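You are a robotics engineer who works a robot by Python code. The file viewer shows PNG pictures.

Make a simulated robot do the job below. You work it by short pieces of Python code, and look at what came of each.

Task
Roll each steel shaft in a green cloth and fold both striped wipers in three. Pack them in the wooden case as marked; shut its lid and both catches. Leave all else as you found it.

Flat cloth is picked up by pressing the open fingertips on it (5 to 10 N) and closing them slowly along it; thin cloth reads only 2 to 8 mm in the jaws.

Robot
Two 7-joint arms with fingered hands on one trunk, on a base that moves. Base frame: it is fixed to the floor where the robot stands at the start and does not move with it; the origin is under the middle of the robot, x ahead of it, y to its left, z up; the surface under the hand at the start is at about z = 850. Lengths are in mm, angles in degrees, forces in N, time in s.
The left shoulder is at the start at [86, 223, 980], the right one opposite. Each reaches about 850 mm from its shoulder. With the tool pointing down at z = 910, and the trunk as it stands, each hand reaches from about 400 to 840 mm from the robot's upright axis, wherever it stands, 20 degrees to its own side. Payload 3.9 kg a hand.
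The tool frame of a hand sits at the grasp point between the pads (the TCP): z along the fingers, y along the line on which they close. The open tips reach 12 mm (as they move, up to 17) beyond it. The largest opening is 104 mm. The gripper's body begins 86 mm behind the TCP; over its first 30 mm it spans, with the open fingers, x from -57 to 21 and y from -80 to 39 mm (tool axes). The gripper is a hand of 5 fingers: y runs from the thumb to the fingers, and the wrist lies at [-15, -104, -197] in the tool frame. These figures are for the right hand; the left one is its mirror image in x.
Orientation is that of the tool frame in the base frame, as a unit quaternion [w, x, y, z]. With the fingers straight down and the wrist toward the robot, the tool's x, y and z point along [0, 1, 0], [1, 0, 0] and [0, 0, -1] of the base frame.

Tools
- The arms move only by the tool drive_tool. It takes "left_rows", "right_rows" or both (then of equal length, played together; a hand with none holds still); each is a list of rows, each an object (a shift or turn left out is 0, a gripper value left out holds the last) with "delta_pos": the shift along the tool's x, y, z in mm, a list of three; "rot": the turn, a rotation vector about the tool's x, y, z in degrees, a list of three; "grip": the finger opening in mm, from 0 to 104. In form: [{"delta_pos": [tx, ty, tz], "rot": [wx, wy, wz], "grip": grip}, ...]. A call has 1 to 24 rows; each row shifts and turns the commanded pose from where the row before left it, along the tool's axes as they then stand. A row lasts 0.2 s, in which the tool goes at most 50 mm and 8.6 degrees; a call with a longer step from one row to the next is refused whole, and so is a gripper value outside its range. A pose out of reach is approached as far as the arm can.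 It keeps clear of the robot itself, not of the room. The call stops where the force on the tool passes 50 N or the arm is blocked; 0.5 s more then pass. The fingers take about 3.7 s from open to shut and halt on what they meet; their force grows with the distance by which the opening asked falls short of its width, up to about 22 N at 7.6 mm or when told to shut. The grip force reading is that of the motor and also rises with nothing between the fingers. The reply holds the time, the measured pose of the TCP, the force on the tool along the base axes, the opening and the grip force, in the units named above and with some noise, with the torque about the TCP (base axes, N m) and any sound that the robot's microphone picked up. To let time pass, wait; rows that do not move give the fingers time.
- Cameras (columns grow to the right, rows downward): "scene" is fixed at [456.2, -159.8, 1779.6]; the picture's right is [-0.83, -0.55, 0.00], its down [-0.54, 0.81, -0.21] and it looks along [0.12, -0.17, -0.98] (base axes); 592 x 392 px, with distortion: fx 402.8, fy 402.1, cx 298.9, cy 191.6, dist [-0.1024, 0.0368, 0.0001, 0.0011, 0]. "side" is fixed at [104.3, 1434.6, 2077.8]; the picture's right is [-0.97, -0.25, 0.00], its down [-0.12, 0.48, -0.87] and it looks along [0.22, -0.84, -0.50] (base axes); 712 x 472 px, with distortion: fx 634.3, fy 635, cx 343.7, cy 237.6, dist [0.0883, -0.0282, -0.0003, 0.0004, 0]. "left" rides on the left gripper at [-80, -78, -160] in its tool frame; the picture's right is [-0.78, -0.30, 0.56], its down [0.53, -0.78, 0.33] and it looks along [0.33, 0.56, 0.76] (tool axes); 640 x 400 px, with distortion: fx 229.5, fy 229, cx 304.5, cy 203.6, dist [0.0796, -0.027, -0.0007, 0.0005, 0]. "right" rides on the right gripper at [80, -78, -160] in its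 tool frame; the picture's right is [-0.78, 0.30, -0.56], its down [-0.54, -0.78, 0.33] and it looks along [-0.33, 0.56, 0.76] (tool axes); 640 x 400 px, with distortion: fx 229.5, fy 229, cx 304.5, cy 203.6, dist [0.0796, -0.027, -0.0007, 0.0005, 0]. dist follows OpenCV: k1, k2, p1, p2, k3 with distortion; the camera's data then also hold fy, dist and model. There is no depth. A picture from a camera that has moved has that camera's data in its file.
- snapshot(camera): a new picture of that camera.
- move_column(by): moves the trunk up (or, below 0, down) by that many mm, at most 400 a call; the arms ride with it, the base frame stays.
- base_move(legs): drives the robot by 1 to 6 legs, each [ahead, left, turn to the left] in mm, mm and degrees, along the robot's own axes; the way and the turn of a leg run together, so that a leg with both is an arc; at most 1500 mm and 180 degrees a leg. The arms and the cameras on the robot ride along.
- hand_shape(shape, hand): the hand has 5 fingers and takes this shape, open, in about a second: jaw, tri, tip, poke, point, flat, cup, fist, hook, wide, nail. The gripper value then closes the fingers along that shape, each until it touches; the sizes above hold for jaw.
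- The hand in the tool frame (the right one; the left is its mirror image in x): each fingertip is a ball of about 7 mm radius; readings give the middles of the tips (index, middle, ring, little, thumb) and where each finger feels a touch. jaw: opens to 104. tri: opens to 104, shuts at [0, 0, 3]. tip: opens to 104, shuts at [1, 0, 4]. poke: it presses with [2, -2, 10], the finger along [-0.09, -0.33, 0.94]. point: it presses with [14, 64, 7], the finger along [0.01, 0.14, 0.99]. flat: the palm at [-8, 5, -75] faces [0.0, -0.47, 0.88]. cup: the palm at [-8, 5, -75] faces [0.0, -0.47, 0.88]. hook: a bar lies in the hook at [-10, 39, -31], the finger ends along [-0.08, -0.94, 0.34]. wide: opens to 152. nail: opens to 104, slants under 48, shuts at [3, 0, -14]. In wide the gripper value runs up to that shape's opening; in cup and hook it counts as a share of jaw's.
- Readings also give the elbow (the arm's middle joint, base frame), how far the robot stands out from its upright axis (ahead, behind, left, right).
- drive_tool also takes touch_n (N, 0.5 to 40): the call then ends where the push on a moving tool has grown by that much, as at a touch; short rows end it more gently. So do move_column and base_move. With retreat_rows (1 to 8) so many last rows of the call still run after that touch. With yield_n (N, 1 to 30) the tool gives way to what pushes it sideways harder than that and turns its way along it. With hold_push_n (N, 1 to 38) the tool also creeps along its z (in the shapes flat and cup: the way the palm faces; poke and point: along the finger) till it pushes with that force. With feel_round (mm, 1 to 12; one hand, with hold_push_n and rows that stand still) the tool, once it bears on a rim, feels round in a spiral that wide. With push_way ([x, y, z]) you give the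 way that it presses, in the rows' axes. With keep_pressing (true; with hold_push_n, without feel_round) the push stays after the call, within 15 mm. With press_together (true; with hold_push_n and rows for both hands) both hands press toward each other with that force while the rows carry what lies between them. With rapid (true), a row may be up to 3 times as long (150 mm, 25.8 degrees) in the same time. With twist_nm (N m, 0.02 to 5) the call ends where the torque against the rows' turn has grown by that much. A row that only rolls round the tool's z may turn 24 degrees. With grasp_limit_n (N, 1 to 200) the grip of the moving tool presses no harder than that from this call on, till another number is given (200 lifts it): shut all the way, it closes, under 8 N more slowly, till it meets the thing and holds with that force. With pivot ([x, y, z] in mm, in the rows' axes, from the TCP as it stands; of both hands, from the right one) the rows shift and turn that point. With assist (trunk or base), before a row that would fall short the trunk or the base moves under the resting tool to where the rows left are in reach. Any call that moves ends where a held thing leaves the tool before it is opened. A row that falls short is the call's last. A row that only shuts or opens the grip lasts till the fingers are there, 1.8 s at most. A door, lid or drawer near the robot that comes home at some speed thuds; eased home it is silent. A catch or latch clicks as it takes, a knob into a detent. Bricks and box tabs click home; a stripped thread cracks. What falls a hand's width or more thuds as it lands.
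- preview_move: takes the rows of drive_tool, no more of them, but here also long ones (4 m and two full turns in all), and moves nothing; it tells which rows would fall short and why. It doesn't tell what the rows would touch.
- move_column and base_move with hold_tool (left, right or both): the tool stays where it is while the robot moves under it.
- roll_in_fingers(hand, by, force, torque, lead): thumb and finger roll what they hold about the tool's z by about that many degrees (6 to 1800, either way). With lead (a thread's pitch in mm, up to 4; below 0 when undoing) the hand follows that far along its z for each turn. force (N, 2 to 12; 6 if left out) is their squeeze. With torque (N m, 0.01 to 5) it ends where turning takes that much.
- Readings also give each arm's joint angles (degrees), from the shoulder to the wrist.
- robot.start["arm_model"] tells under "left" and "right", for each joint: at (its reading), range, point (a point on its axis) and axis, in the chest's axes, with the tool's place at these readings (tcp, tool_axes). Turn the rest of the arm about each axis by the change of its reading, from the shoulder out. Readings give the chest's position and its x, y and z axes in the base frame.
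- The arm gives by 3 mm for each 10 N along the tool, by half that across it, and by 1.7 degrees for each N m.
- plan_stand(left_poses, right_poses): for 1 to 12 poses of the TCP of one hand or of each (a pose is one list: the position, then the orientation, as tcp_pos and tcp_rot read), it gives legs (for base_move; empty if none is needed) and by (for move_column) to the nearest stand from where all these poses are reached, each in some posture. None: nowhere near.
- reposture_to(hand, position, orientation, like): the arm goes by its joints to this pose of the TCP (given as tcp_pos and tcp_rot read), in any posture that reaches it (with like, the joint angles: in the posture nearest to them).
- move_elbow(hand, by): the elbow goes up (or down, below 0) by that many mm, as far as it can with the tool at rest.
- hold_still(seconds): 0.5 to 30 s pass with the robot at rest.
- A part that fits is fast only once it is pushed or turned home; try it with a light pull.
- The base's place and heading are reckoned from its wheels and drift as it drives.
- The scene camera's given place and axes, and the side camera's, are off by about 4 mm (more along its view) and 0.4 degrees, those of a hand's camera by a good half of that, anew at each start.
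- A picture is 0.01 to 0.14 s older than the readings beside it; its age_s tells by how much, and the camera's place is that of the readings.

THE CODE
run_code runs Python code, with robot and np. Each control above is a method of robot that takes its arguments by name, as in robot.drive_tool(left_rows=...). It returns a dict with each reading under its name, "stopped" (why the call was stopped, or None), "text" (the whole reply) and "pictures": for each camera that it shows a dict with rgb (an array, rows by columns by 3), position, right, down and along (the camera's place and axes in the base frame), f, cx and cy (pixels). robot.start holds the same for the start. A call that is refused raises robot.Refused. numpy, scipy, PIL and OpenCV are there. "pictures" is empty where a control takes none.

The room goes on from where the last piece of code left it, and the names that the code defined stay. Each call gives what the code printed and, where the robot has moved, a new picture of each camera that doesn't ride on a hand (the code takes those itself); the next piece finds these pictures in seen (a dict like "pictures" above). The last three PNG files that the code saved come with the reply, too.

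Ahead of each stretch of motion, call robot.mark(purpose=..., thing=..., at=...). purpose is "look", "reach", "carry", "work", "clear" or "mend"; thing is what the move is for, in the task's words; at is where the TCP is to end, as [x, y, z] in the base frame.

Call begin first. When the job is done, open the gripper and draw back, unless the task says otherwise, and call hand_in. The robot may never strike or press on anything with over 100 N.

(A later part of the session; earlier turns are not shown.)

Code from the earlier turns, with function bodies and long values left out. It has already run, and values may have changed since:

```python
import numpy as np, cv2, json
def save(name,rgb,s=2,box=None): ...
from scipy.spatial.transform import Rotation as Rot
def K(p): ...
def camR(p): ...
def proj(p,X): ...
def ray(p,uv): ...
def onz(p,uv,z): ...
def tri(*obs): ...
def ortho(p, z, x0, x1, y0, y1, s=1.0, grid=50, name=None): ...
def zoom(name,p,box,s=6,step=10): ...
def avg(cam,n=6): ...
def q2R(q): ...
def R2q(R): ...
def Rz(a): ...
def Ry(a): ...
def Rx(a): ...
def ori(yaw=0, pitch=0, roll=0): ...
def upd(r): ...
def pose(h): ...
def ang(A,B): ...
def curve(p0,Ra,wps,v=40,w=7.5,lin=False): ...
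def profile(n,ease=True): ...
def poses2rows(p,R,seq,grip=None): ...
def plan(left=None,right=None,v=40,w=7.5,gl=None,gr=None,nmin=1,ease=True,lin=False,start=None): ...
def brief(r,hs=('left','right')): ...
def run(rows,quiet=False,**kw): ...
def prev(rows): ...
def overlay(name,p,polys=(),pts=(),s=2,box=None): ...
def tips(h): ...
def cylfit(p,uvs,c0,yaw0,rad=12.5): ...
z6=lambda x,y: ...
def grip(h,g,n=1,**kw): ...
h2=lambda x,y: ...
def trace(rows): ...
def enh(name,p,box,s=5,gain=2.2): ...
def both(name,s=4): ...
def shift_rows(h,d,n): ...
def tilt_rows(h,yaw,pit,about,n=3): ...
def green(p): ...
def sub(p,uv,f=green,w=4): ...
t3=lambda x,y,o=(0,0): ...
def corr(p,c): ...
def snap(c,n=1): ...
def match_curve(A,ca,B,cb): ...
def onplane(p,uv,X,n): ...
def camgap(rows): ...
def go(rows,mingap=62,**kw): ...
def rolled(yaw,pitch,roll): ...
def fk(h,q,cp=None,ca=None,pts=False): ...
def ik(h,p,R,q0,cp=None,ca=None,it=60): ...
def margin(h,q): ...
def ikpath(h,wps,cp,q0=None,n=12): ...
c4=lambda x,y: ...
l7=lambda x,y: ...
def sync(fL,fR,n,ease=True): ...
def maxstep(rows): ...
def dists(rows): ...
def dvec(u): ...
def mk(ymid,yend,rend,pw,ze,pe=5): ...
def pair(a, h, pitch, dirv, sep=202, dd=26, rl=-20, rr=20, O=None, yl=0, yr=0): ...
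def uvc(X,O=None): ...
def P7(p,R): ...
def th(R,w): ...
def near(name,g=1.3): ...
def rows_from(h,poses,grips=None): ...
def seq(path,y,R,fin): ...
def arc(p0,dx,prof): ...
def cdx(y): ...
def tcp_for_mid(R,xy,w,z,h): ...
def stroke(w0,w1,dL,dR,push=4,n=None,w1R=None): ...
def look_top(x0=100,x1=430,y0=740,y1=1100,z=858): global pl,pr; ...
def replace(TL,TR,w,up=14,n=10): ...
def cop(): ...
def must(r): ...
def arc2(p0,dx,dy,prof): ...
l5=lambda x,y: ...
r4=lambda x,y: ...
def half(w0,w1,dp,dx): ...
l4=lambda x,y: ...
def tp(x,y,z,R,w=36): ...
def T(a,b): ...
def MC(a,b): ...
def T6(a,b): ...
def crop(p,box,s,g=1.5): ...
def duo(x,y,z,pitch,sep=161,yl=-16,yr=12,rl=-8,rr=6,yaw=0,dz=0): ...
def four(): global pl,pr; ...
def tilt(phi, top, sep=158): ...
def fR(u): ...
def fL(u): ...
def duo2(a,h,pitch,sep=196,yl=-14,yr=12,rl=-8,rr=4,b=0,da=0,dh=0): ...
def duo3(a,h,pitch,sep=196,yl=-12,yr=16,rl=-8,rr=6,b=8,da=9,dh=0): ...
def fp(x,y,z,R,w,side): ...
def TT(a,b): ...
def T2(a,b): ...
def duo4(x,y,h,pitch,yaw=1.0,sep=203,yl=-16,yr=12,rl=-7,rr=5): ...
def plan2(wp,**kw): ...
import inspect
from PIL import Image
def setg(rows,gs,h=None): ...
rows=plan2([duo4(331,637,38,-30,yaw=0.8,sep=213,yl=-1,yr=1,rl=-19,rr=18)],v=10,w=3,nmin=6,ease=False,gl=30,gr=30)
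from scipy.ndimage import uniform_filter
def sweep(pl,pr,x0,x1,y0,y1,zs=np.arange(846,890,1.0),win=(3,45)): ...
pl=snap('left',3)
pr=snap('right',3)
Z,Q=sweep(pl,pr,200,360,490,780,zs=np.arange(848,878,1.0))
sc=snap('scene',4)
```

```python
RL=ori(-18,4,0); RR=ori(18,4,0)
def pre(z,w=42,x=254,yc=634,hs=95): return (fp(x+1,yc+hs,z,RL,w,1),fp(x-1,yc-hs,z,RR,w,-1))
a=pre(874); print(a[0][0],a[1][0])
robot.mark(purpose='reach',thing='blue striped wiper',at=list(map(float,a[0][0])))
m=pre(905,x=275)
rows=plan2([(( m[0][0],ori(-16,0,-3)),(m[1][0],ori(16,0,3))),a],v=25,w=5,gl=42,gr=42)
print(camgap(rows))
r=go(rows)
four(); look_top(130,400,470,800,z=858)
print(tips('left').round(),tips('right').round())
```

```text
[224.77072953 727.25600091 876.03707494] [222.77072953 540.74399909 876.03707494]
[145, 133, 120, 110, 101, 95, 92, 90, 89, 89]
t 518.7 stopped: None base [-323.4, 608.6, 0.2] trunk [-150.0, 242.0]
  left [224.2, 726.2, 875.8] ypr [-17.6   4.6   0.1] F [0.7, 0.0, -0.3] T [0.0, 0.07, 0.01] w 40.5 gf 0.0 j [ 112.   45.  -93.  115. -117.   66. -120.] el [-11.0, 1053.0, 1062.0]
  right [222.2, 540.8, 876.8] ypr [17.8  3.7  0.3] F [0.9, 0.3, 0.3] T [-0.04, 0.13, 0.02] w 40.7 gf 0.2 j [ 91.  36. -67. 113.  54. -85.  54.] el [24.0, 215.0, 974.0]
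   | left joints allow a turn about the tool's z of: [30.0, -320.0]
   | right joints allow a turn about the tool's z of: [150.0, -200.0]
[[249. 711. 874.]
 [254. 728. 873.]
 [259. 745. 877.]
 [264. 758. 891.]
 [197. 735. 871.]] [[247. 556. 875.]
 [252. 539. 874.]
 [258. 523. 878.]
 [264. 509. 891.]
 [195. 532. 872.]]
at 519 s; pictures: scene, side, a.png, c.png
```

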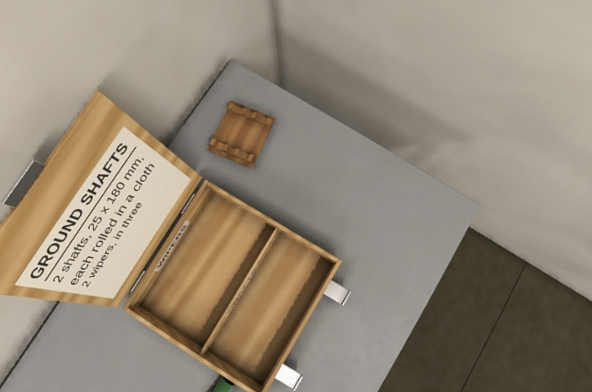

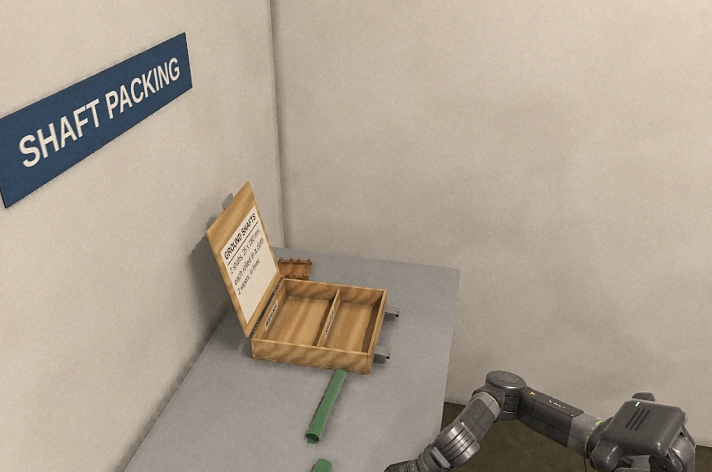

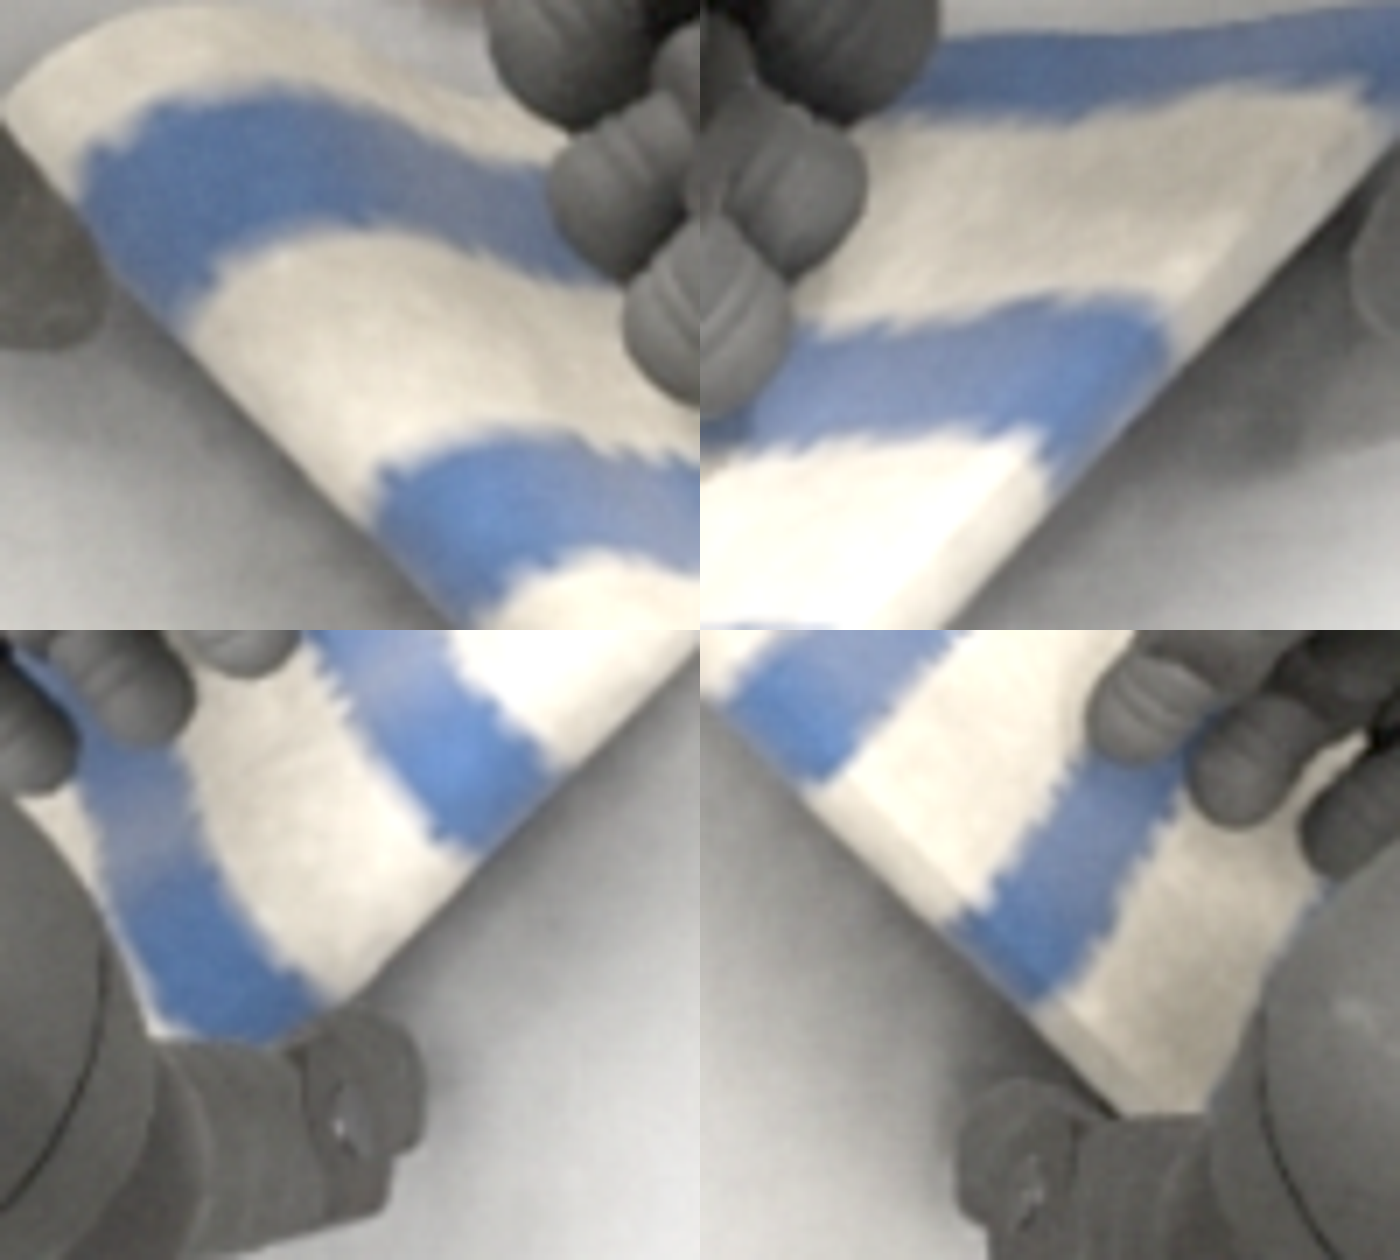

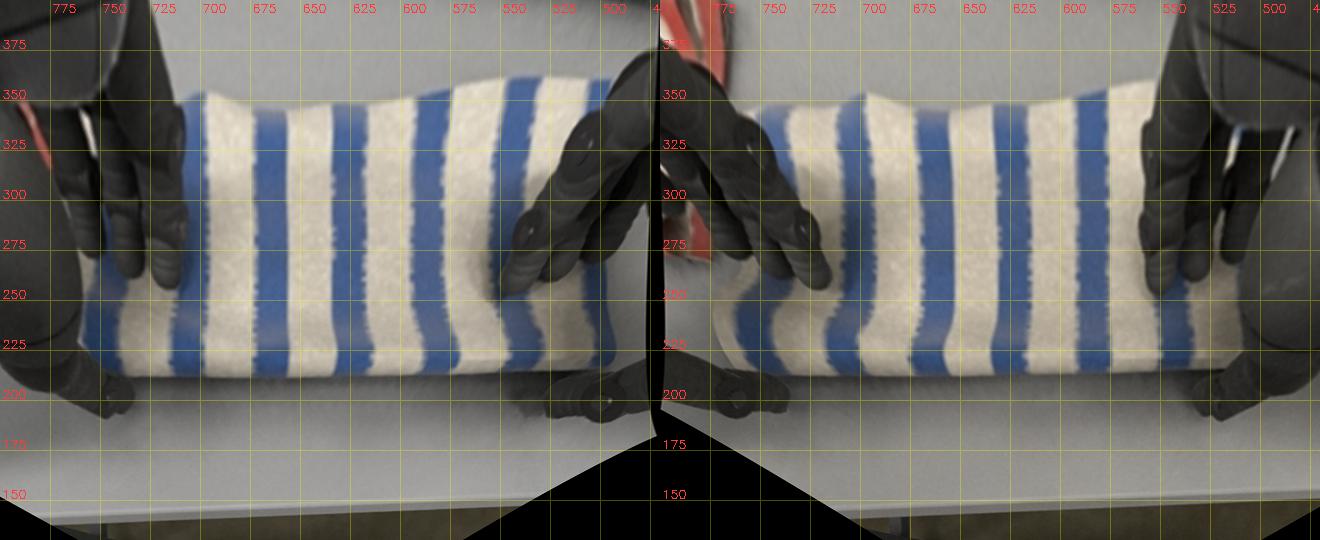

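```python
pl=snap('left',4); pr=snap('right',4)
Z,Q=sweep(pl,pr,200,380,490,780,zs=np.arange(846,885,1.0),win=(2,30))
ys=list(range(720,540,-20))
print('x   ',ys)
for x in list(range(360,325,-6))+list(range(256,207,-3)):
    print(x,[ (int(Z[380-x,780-y]) if Q[380-x,780-y]>.8 else 0) for y in ys])
Image.fromarray(np.vstack([crop(pl,(260,60,560,320),4,1.2),])).save('a.png')
Image.fromarray(np.vstack([crop(pr,(50,60,350,320),4,1.2),])).save('b.png')
```

```text
x    [720, 700, 680, 660, 640, 620, 600, 580, 560]
360 [851, 0, 849, 0, 0, 0, 854, 0, 0]
354 [854, 857, 853, 853, 855, 855, 857, 861, 0]
348 [857, 857, 856, 856, 857, 857, 859, 862, 0]
342 [859, 858, 857, 857, 858, 858, 858, 859, 863]
336 [860, 860, 857, 857, 858, 858, 857, 858, 870]
330 [859, 858, 856, 855, 856, 856, 855, 856, 865]
256 [852, 852, 851, 851, 851, 852, 853, 854, 854]
253 [853, 852, 851, 851, 851, 852, 853, 854, 855]
250 [854, 853, 851, 851, 852, 852, 853, 854, 857]
247 [856, 854, 852, 852, 852, 853, 854, 855, 857]
244 [857, 855, 852, 852, 853, 853, 855, 856, 858]
241 [859, 857, 853, 853, 854, 854, 856, 857, 859]
238 [861, 859, 854, 855, 855, 856, 857, 858, 860]
235 [862, 861, 856, 856, 857, 857, 858, 859, 862]
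232 [863, 862, 857, 858, 859, 859, 860, 860, 863]
229 [864, 863, 860, 860, 861, 861, 861, 862, 863]
226 [864, 863, 861, 862, 862, 862, 863, 863, 864]
223 [863, 863, 863, 863, 864, 864, 864, 864, 866]
220 [862, 862, 863, 863, 864, 864, 865, 865, 865]
217 [858, 859, 861, 862, 863, 863, 865, 865, 866]
214 [855, 855, 858, 857, 859, 860, 862, 863, 864]
211 [0, 0, 859, 857, 858, 859, 863, 861, 866]
208 [0, 0, 0, 0, 0, 0, 0, 0, 0]
at 519 s; pictures: a.png, b.png
```

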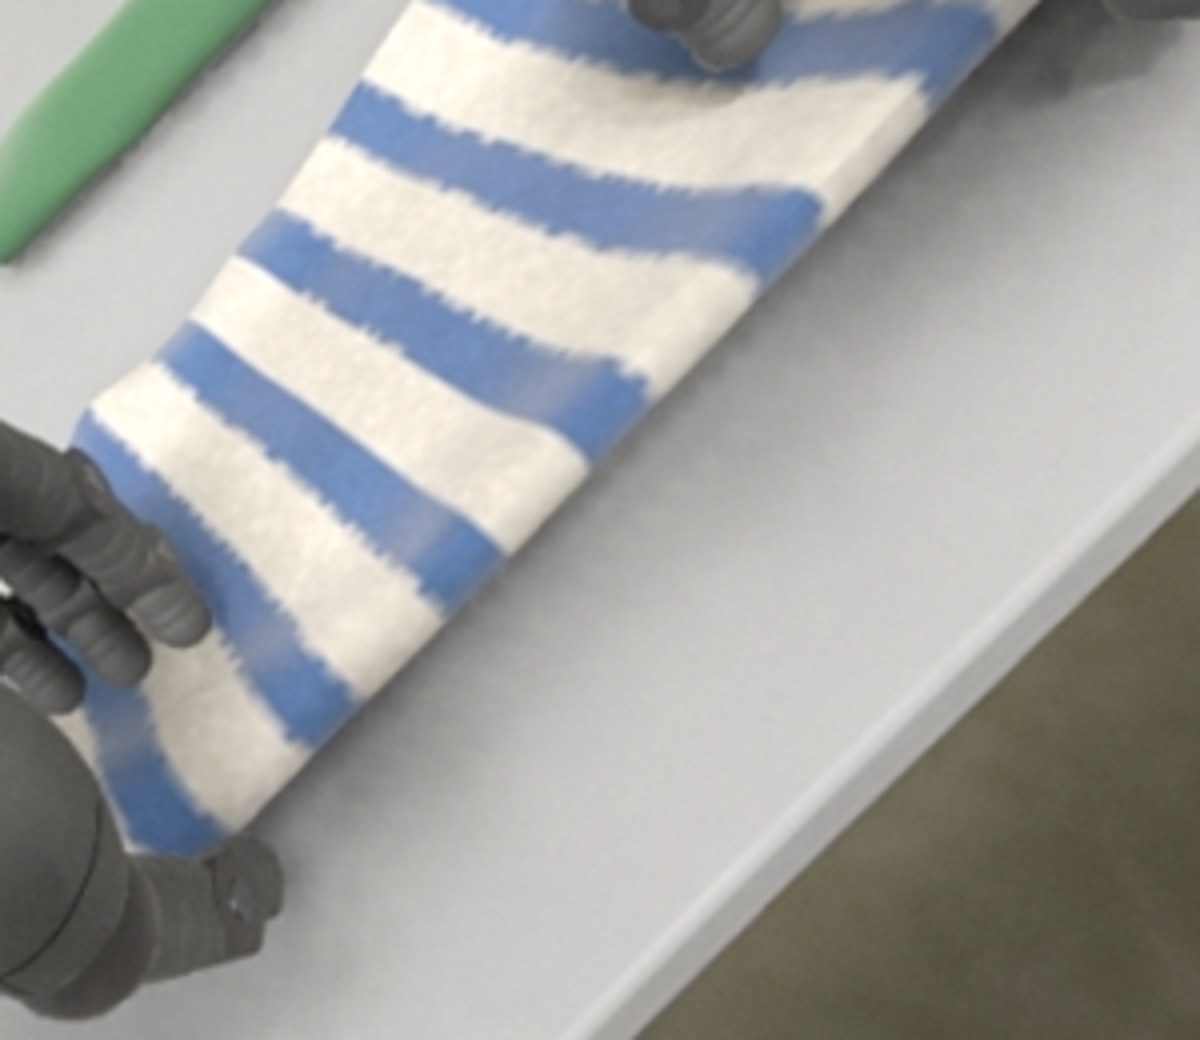

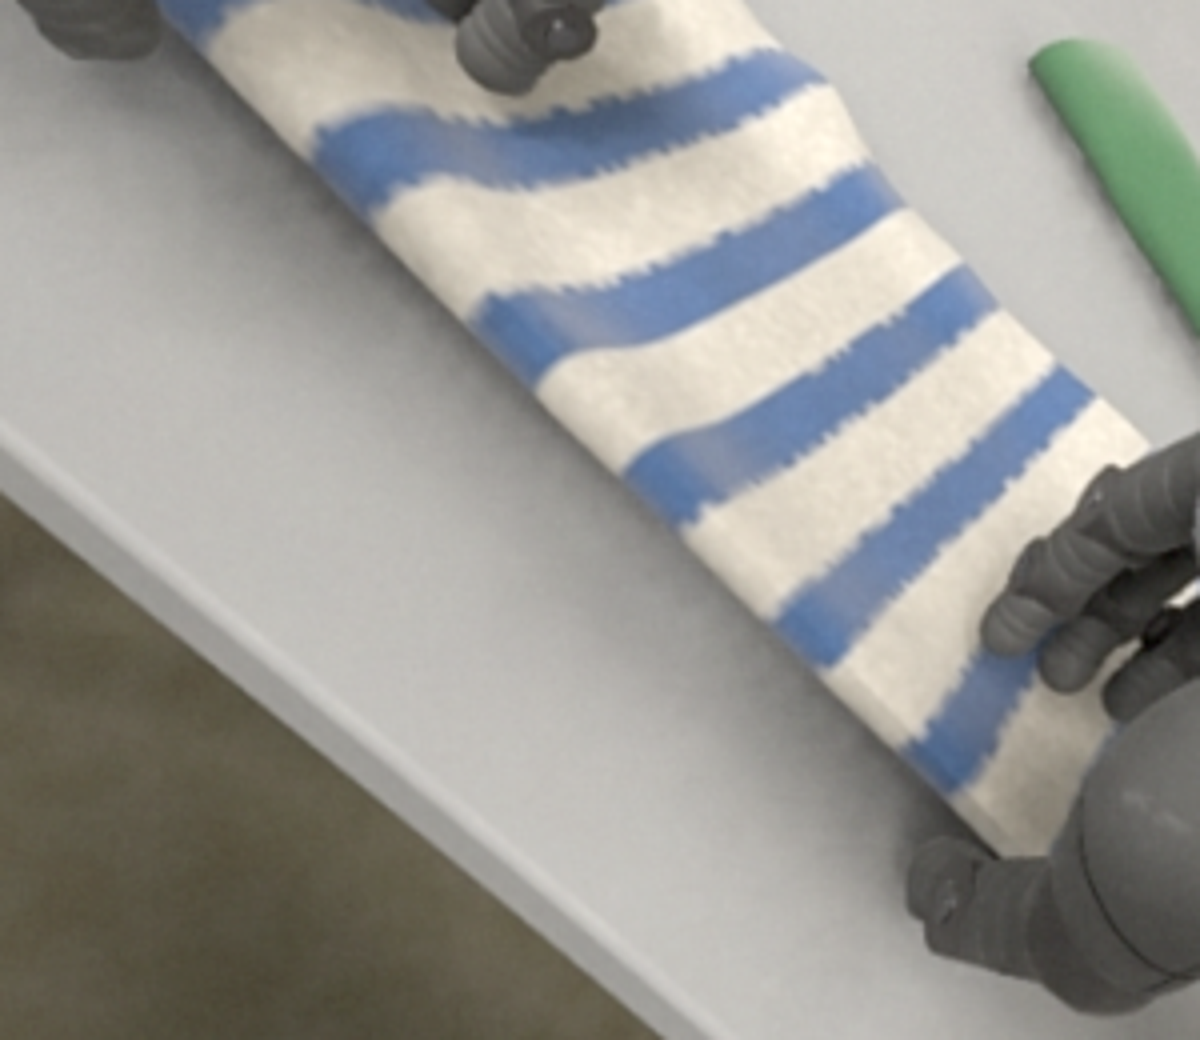

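```python
robot.mark(purpose='reach',thing='blue striped wiper',at=[225,727,863])
a=pre(862.0)
r=go(plan2([a],v=5,w=3,nmin=3))
r=upd(robot.drive_tool(left_rows=[{},{}],right_rows=[{},{}],hold_push_n=3)); brief(r)
print(tips('left').round(1),tips('right').round(1))
four()
```

```text
t 519.8 stopped: None base [-323.4, 608.6, 0.2] trunk [-150.0, 242.0]
  left [225.4, 727.3, 864.4] ypr [-18.1   3.7  -0.1] F [0.3, -0.1, -0.1] T [0.02, 0.04, 0.03] w 40.5 gf 0.0 j [ 110.   45.  -94.  114. -118.   65. -121.] el [-10.0, 1053.0, 1057.0]
  right [222.2, 540.3, 864.4] ypr [17.8  3.8 -0.1] F [0.8, 0.1, 1.3] T [-0.01, 0.17, 0.03] w 40.7 gf 0.1 j [ 89.  36. -68. 114.  52. -84.  54.] el [22.0, 215.0, 968.0]
   | right_touch: [-, -, -, -, [4.0, -33.3, 11.8]]
   | left joints allow a turn about the tool's z of: [30.0, -320.0]
   | right joints allow a turn about the tool's z of: [130.0, -200.0]
t 520.5 stopped: None base [-323.4, 608.6, 0.2] trunk [-150.0, 242.0]
  left [224.9, 727.3, 863.9] ypr [-18.1   3.7  -0.1] F [0.3, 0.3, 4.3] T [0.06, 0.2, 0.0] w 40.7 gf 0.0 j [ 110.   45.  -94.  114. -118.   65. -121.] el [-10.0, 1053.0, 1056.0]
  right [222.6, 540.4, 864.3] ypr [17.8  3.8 -0.1] F [0.2, -0.1, 3.3] T [-0.04, 0.21, 0.03] w 41.2 gf 0.1 j [ 89.  36. -68. 113.  52. -84.  54.] el [22.0, 215.0, 968.0]
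   | left_mean force: [0.4, 0.0, 2.33]
   | left_touch: [-, -, -, -, [-4.0, -32.2, 11.8]]
   | right_mean force: [0.51, 0.1, 2.16]
   | right_touch: [-, -, -, -, [3.9, -33.0, 11.2]]
   | left joints allow a turn about the tool's z of: [30.0, -320.0]
   | right joints allow a turn about the tool's z of: [130.0, -200.0]
[[249.8 712.3 861.7]
 [255.  728.8 860.9]
 [260.1 745.4 864.6]
 [265.5 758.8 878.2]
 [198.  736.  859.1]] [[247.6 555.4 862. ]
 [252.8 538.8 861.7]
 [258.1 522.5 865.5]
 [264.  508.2 878.3]
 [195.3 531.2 859.3]]
at 521 s; pictures: scene, side, a.png
```

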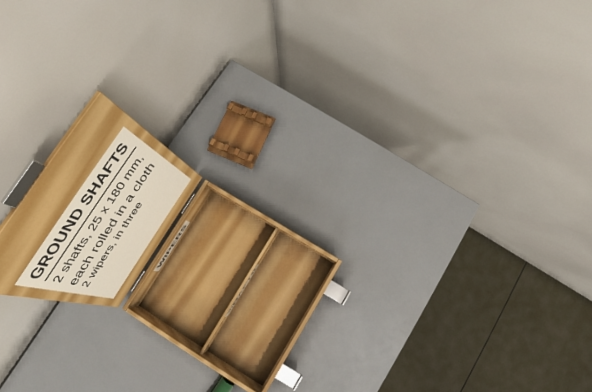

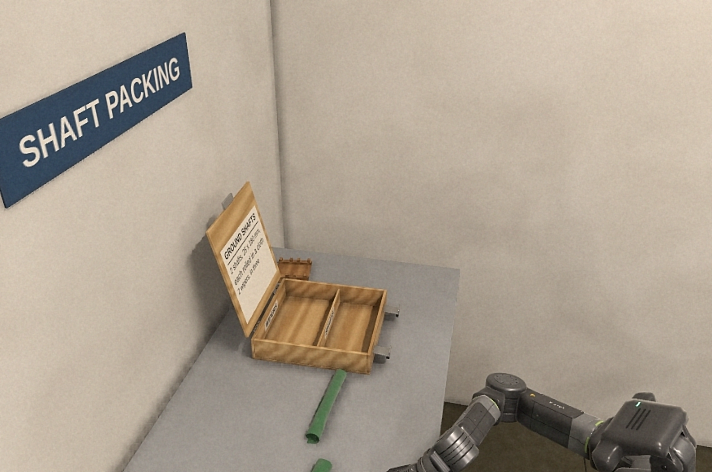

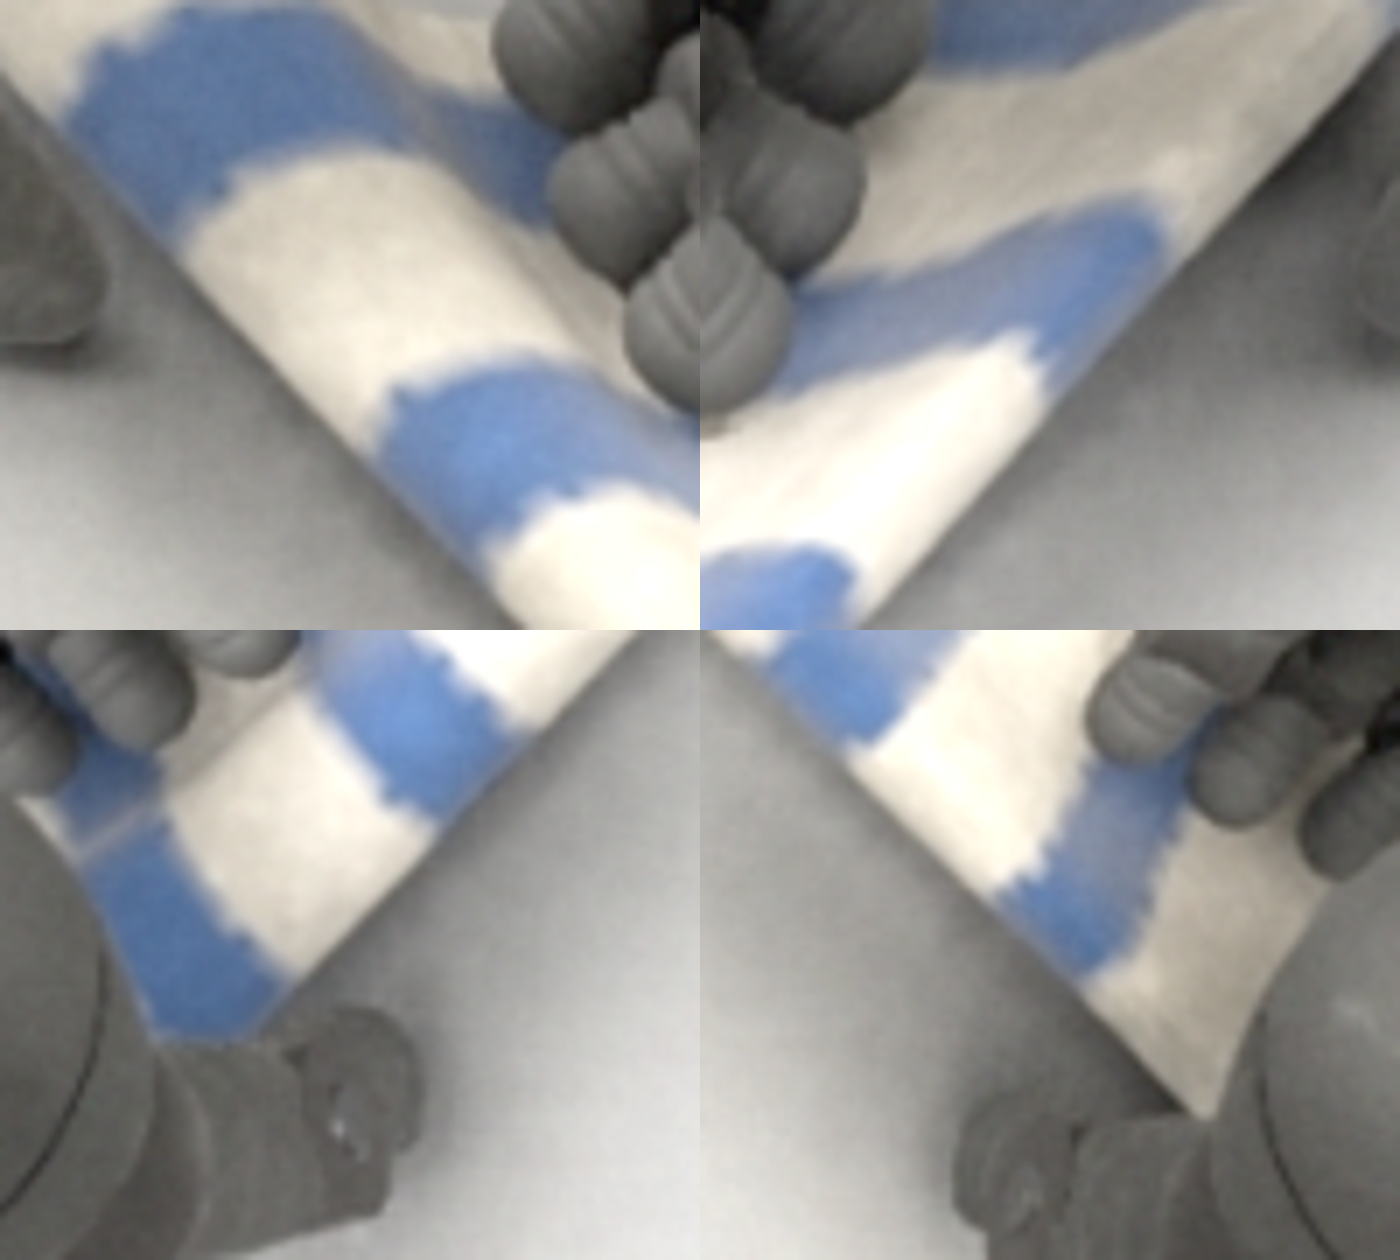

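```python
robot.mark(purpose='reach',thing='blue striped wiper',at=[235,724,864])
def close_rows(h,g0,gs,dp=0,share=.5):
    p,R=pose(h); yh=R[:,1].copy(); yh[2]=0; yh/=np.linalg.norm(yh); xa=np.cross([0,0,1.],yh)
    poses=[]
    for i,g in enumerate(gs):
        k=min(1,(i+1)/2)
        poses.append((p+yh*(g0-g)*share+np.array([0,0,dp*k*np.pi/180*(g0/2+8)]),Rot.from_rotvec(-xa*np.radians(dp*k)).as_matrix()@R))
    return rows_from(h,poses,gs)
gs=[41,37,33,29,25,21]
rows={'left_rows':close_rows('left',41,gs,-1.3),'right_rows':close_rows('right',41,gs,-1.5)}
for k in rows: rows[k][0].pop('grip')
print(rows['left_rows'][:3],camgap(rows))
r=go(rows,hold_push_n=3.5,grasp_limit_n=10)
print(tips('left').round(1),tips('right').round(1))
four()
```

```text
[{'delta_pos': [0.0008321457448689845, -0.020954942848064408, 0.3226413974133688], 'rot': [0.6499978380790613, 4.2671401866582526e-17, -0.0016764523693118775]}, {'delta_pos': [0.001108606089492623, 1.9798437235447375, 0.42983121658888196], 'rot': [0.6499978380790609, -3.3138566252059784e-17, -0.0016764523693103487], 'grip': 37.0}, {'delta_pos': [0.00021744881107028176, 1.9982221650981529, 0.08430973624952147], 'rot': [0.0, 0.0, 0.0], 'grip': 33.0}] [88, 85, 84, 83, 81, 80]
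t 522.3 stopped: None base [-323.4, 608.6, 0.2] trunk [-150.0, 242.0]
  left [234.4, 724.5, 862.4] ypr [-18.1   2.5  -0.1] F [0.7, -0.3, 2.6] T [-0.03, -0.03, 0.04] w 19.8 gf 3.6 j [ 110.   43.  -94.  111. -116.   65. -123.] el [-4.0, 1046.0, 1057.0]
  right [232.2, 544.2, 862.5] ypr [17.9  2.8 -0.2] F [0.4, 0.6, 4.0] T [0.01, -0.01, 0.04] w 20.2 gf 6.4 j [ 90.  34. -68. 110.  53. -83.  53.] el [27.0, 222.0, 968.0]
   | left joints allow a turn about the tool's z of: [30.0, -320.0]
   | right joints allow a turn about the tool's z of: [140.0, -190.0]
[[245.5 714.8 860.3]
 [252.2 729.9 860. ]
 [254.7 746.2 862.4]
 [261.6 761.5 874.9]
 [226.7 726.2 862. ]] [[243.4 554.4 860.1]
 [251.7 539.  860.2]
 [255.4 521.9 864.1]
 [259.7 508.1 876. ]
 [223.9 543.7 862. ]]
at 523 s; pictures: scene, side, a.png
```

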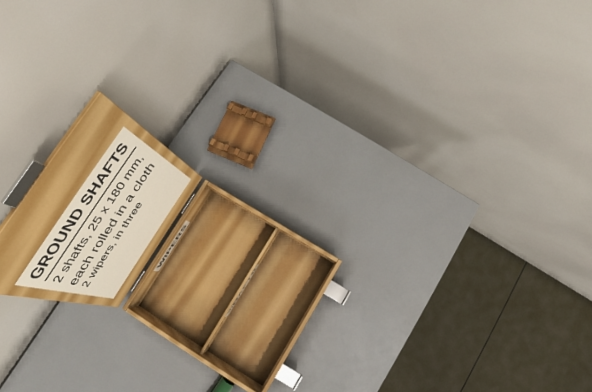

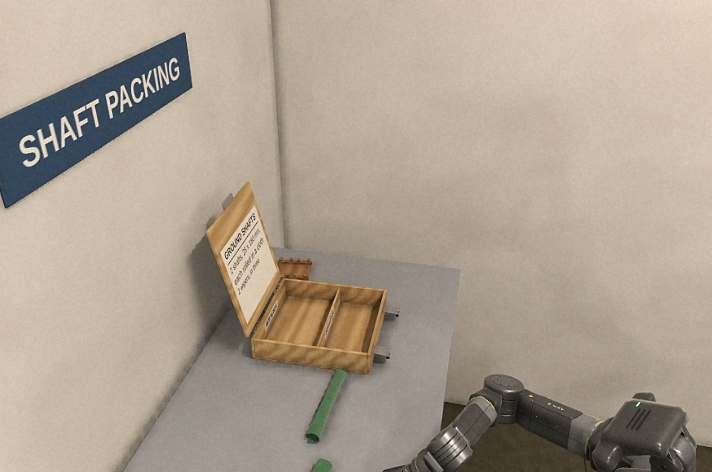

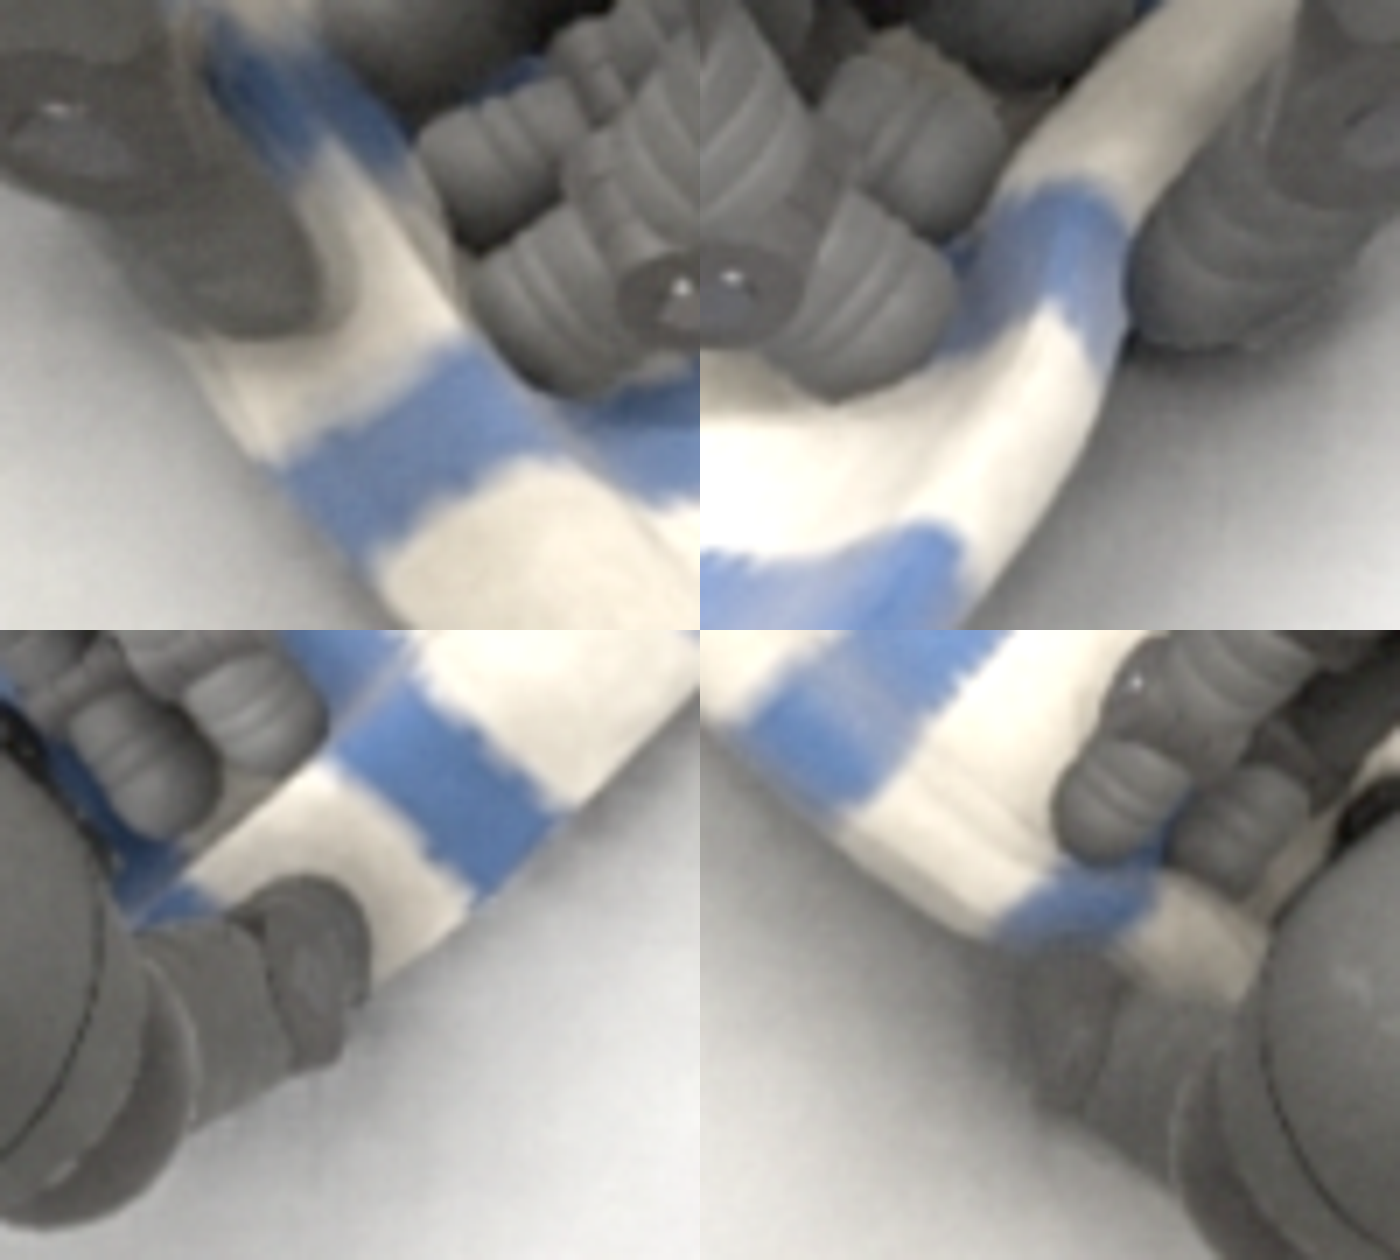

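```python
robot.mark(purpose='reach',thing='blue striped wiper',at=[234,545,863])
r=go({'right_rows':close_rows('right',20,[15,10,5,0,0],0,share=.12)},hold_push_n=3,grasp_limit_n=10)
print(tips('right').round(1))
pL,RLc=pose('left'); pR,RRc=pose('right')
robot.mark(purpose='mend',thing='blue striped wiper',at=[222,722,874])
rows=plan(left=[(pL+[0,0,11],RLc)],right=[(pR+[0,0,14],ori(18,5,0))],v=5,w=3,nmin=3)
r=go(rows)
rows=plan(left=[fp(250,726,876,ori(-18,8,0),44,1)],right=[(pR+[4,0,36],ori(18,14,-4))],v=8,w=3,nmin=5,gl=44)
r=go(rows)
four(); Image.fromarray(np.vstack([crop(pr,(20,40,350,320),4,1.2),])).save('b.png')
```

```text
t 524.3 stopped: None base [-323.4, 608.6, 0.2] trunk [-150.0, 242.0]
  right [234.7, 544.8, 863.1] ypr [18.   2.8 -0.2] F [-0.4, 0.8, 3.6] T [-0.03, 0.02, 0.01] w 13.3 gf 10.3 j [ 90.  34. -68. 110.  53. -83.  52.] el [28.0, 224.0, 968.0]
   | right joints allow a turn about the tool's z of: [140.0, -190.0]
[[243.7 554.1 860.5]
 [249.8 538.2 860.7]
 [251.  520.9 863.3]
 [256.8 506.7 875.8]
 [226.6 544.  861.8]]
t 525.4 stopped: stopped in row 4 (left hand): the held thing left the tool; the commanded pose is now the measured one base [-323.4, 608.6, 0.2] trunk [-149.0, 242.0]
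  left [235.0, 724.4, 871.5] ypr [-18.1   2.4  -0. ] F [0.3, -0.1, -0.2] T [0.0, 0.03, 0.02] w 20.2 gf 0.0 j [ 111.   43.  -93.  111. -115.   66. -124.] el [-4.0, 1045.0, 1061.0]
  right [234.3, 544.7, 876.0] ypr [17.9  4.4  0.1] F [0.3, 0.0, 0.2] T [-0.01, 0.06, 0.01] w 11.3 gf 9.8 j [ 90.  34. -67. 111.  53. -84.  53.] el [27.0, 221.0, 972.0]
   | left joints allow a turn about the tool's z of: [30.0, -320.0]
   | right joints allow a turn about the tool's z of: [150.0, -200.0]
t 527.0 stopped: None base [-323.4, 608.6, 0.2] trunk [-149.0, 242.0]
  left [218.7, 724.9, 876.1] ypr [-18.    8.1   0.1] F [0.7, 0.0, -0.1] T [0.01, 0.08, 0.0] w 44.2 gf 0.0 j [ 110.   46.  -93.  119. -122.   65. -118.] el [-17.0, 1061.0, 1056.0]
  right [238.3, 544.4, 899.7] ypr [18.2 14.3 -3.9] F [1.3, 0.7, 0.3] T [-0.07, 0.17, -0.01] w 9.9 gf 10.3 j [ 91.  35. -68. 117.  43. -84.  56.] el [24.0, 216.0, 975.0]
   | left joints allow a turn about the tool's z of: [30.0, -320.0]
   | right joints allow a turn about the tool's z of: [120.0, -210.0]
at 527 s; pictures: scene, side, a.png, b.png
```

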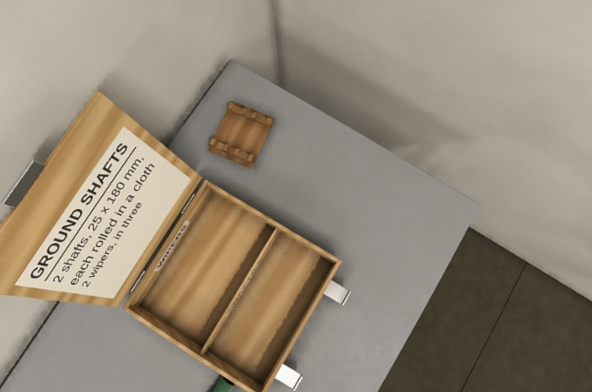

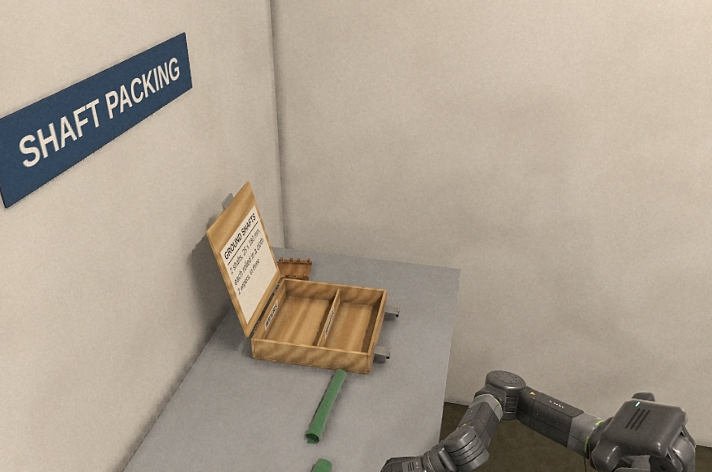

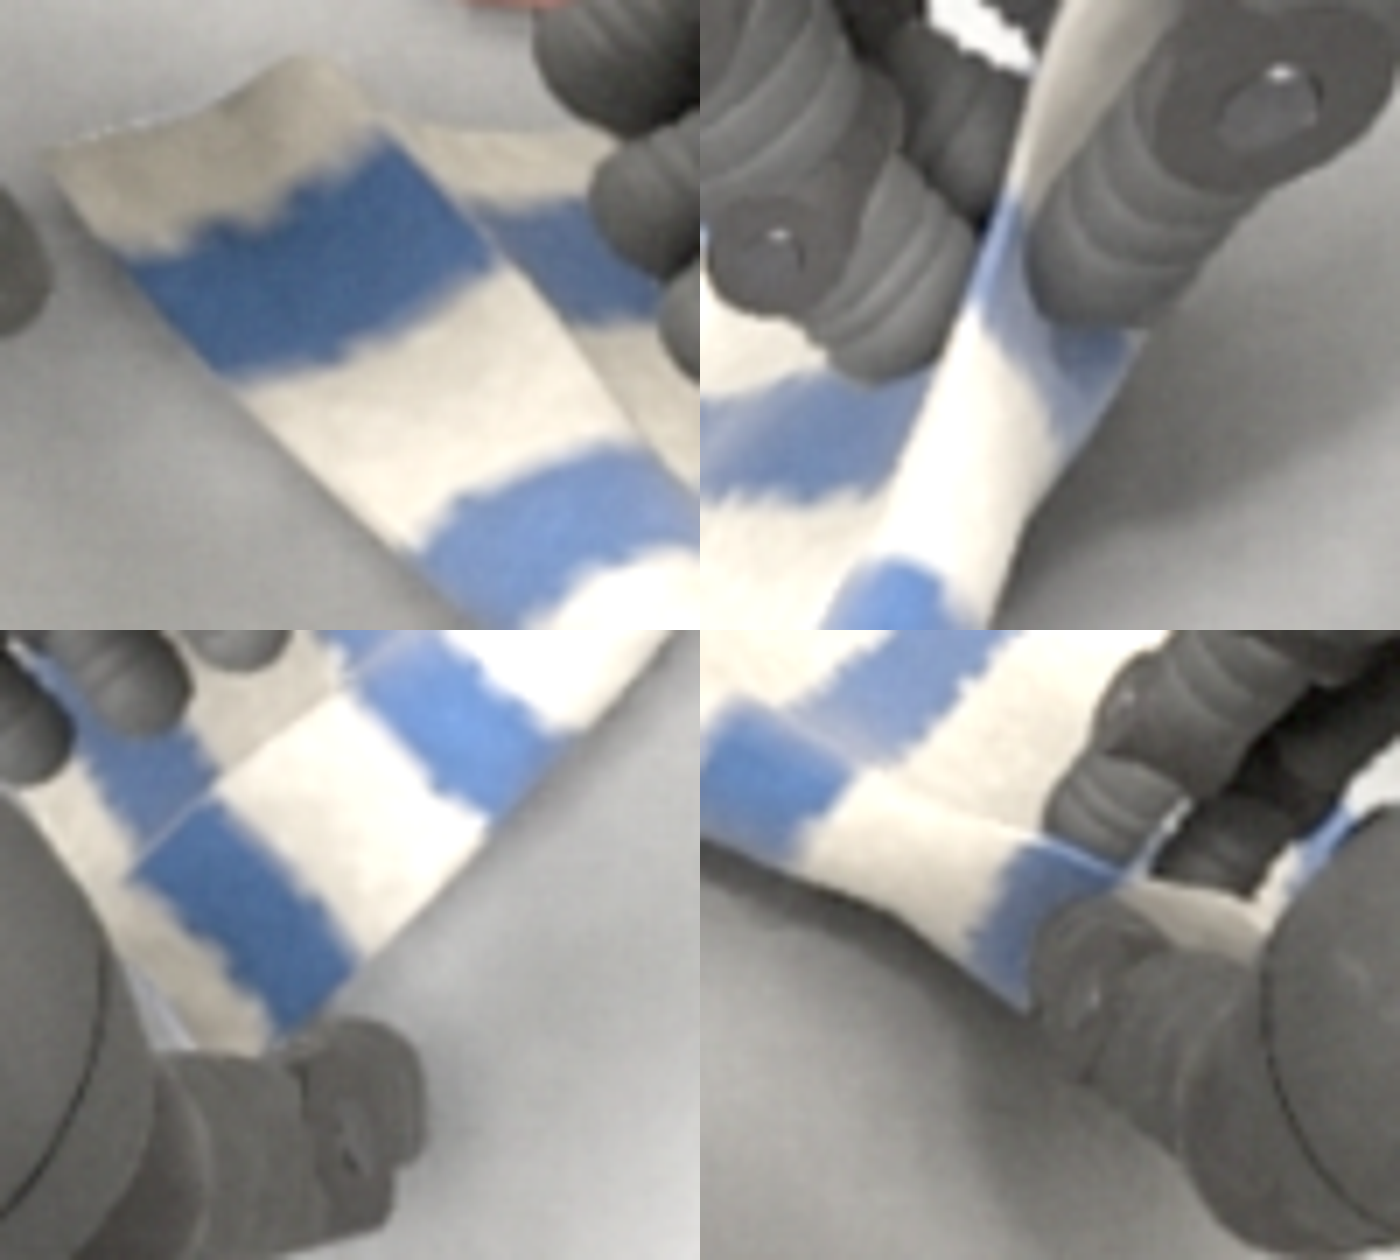

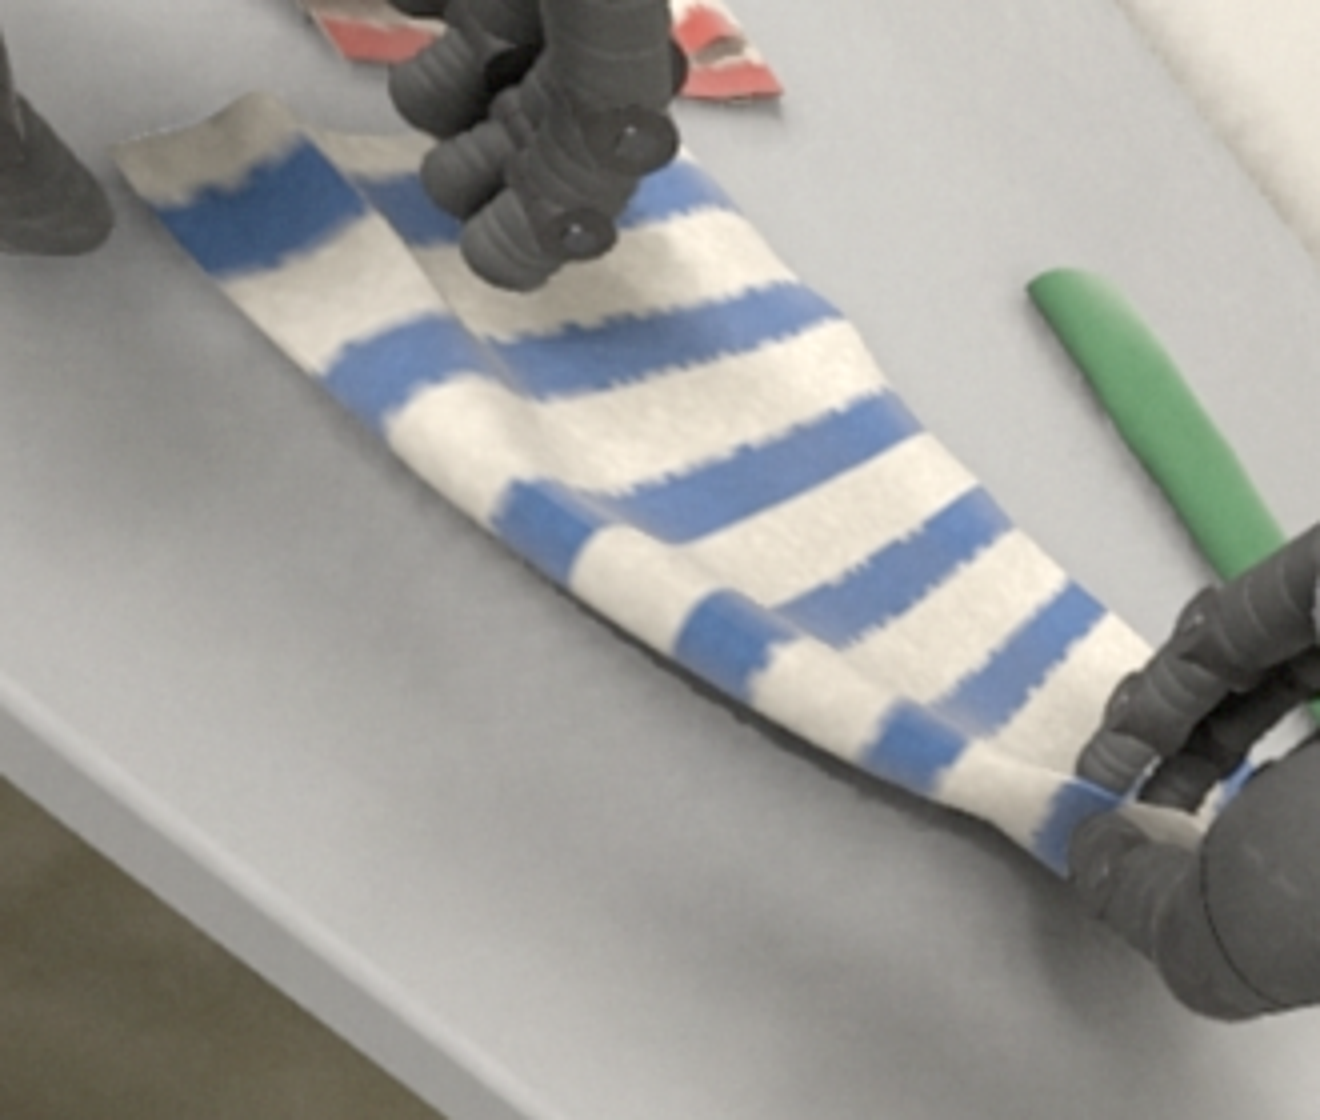

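```python
pl=snap('left',4); pr=snap('right',4)
Z,Q=sweep(pl,pr,200,380,490,780,zs=np.arange(846,905,1.0),win=(2,24))
ys=list(range(740,560,-20))
print('x   ',ys)
for x in list(range(360,300,-8))+list(range(268,204,-3)):
    print(x,[ (int(Z[380-x,780-y]) if Q[380-x,780-y]>.85 else 0) for y in ys])
Image.fromarray(np.vstack([crop(pl,(260,40,590,320),4,1.2),])).save('a.png')
look_top(130,400,470,800,z=860)
```

```text
x    [740, 720, 700, 680, 660, 640, 620, 600, 580]
360 [0, 0, 0, 0, 0, 0, 0, 846, 850]
352 [0, 846, 852, 0, 0, 0, 0, 852, 853]
344 [0, 848, 853, 855, 855, 855, 856, 855, 860]
336 [0, 848, 853, 855, 855, 855, 856, 857, 858]
328 [0, 848, 852, 854, 854, 854, 856, 857, 856]
320 [0, 850, 851, 852, 853, 853, 854, 854, 855]
312 [0, 0, 851, 852, 852, 851, 853, 853, 853]
304 [0, 0, 852, 852, 851, 852, 852, 853, 854]
268 [0, 0, 851, 851, 851, 851, 852, 854, 858]
265 [848, 846, 851, 851, 851, 852, 853, 856, 0]
262 [851, 848, 850, 851, 851, 852, 853, 857, 0]
259 [850, 849, 850, 851, 851, 852, 854, 859, 0]
256 [850, 848, 851, 850, 851, 852, 855, 904, 0]
253 [853, 850, 850, 850, 851, 853, 856, 0, 0]
250 [0, 850, 851, 851, 852, 854, 904, 904, 0]
247 [0, 853, 852, 851, 852, 856, 904, 904, 0]
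244 [0, 0, 0, 852, 853, 0, 0, 904, 0]
241 [862, 0, 0, 851, 854, 0, 0, 0, 0]
238 [864, 862, 859, 854, 856, 904, 0, 904, 0]
235 [861, 861, 862, 856, 0, 904, 0, 0, 0]
232 [858, 861, 863, 859, 0, 0, 0, 904, 0]
229 [854, 859, 864, 861, 0, 0, 0, 883, 893]
226 [853, 857, 863, 863, 0, 0, 879, 886, 893]
223 [851, 855, 862, 866, 868, 875, 880, 888, 889]
220 [850, 852, 861, 866, 869, 876, 878, 886, 880]
217 [849, 850, 857, 866, 868, 874, 874, 882, 0]
214 [850, 848, 852, 859, 861, 859, 870, 0, 0]
211 [0, 0, 0, 0, 0, 0, 0, 0, 0]
208 [0, 0, 0, 0, 0, 0, 0, 0, 0]
205 [0, 0, 0, 0, 0, 0, 0, 0, 0]
at 527 s; pictures: a.png, c.png
```

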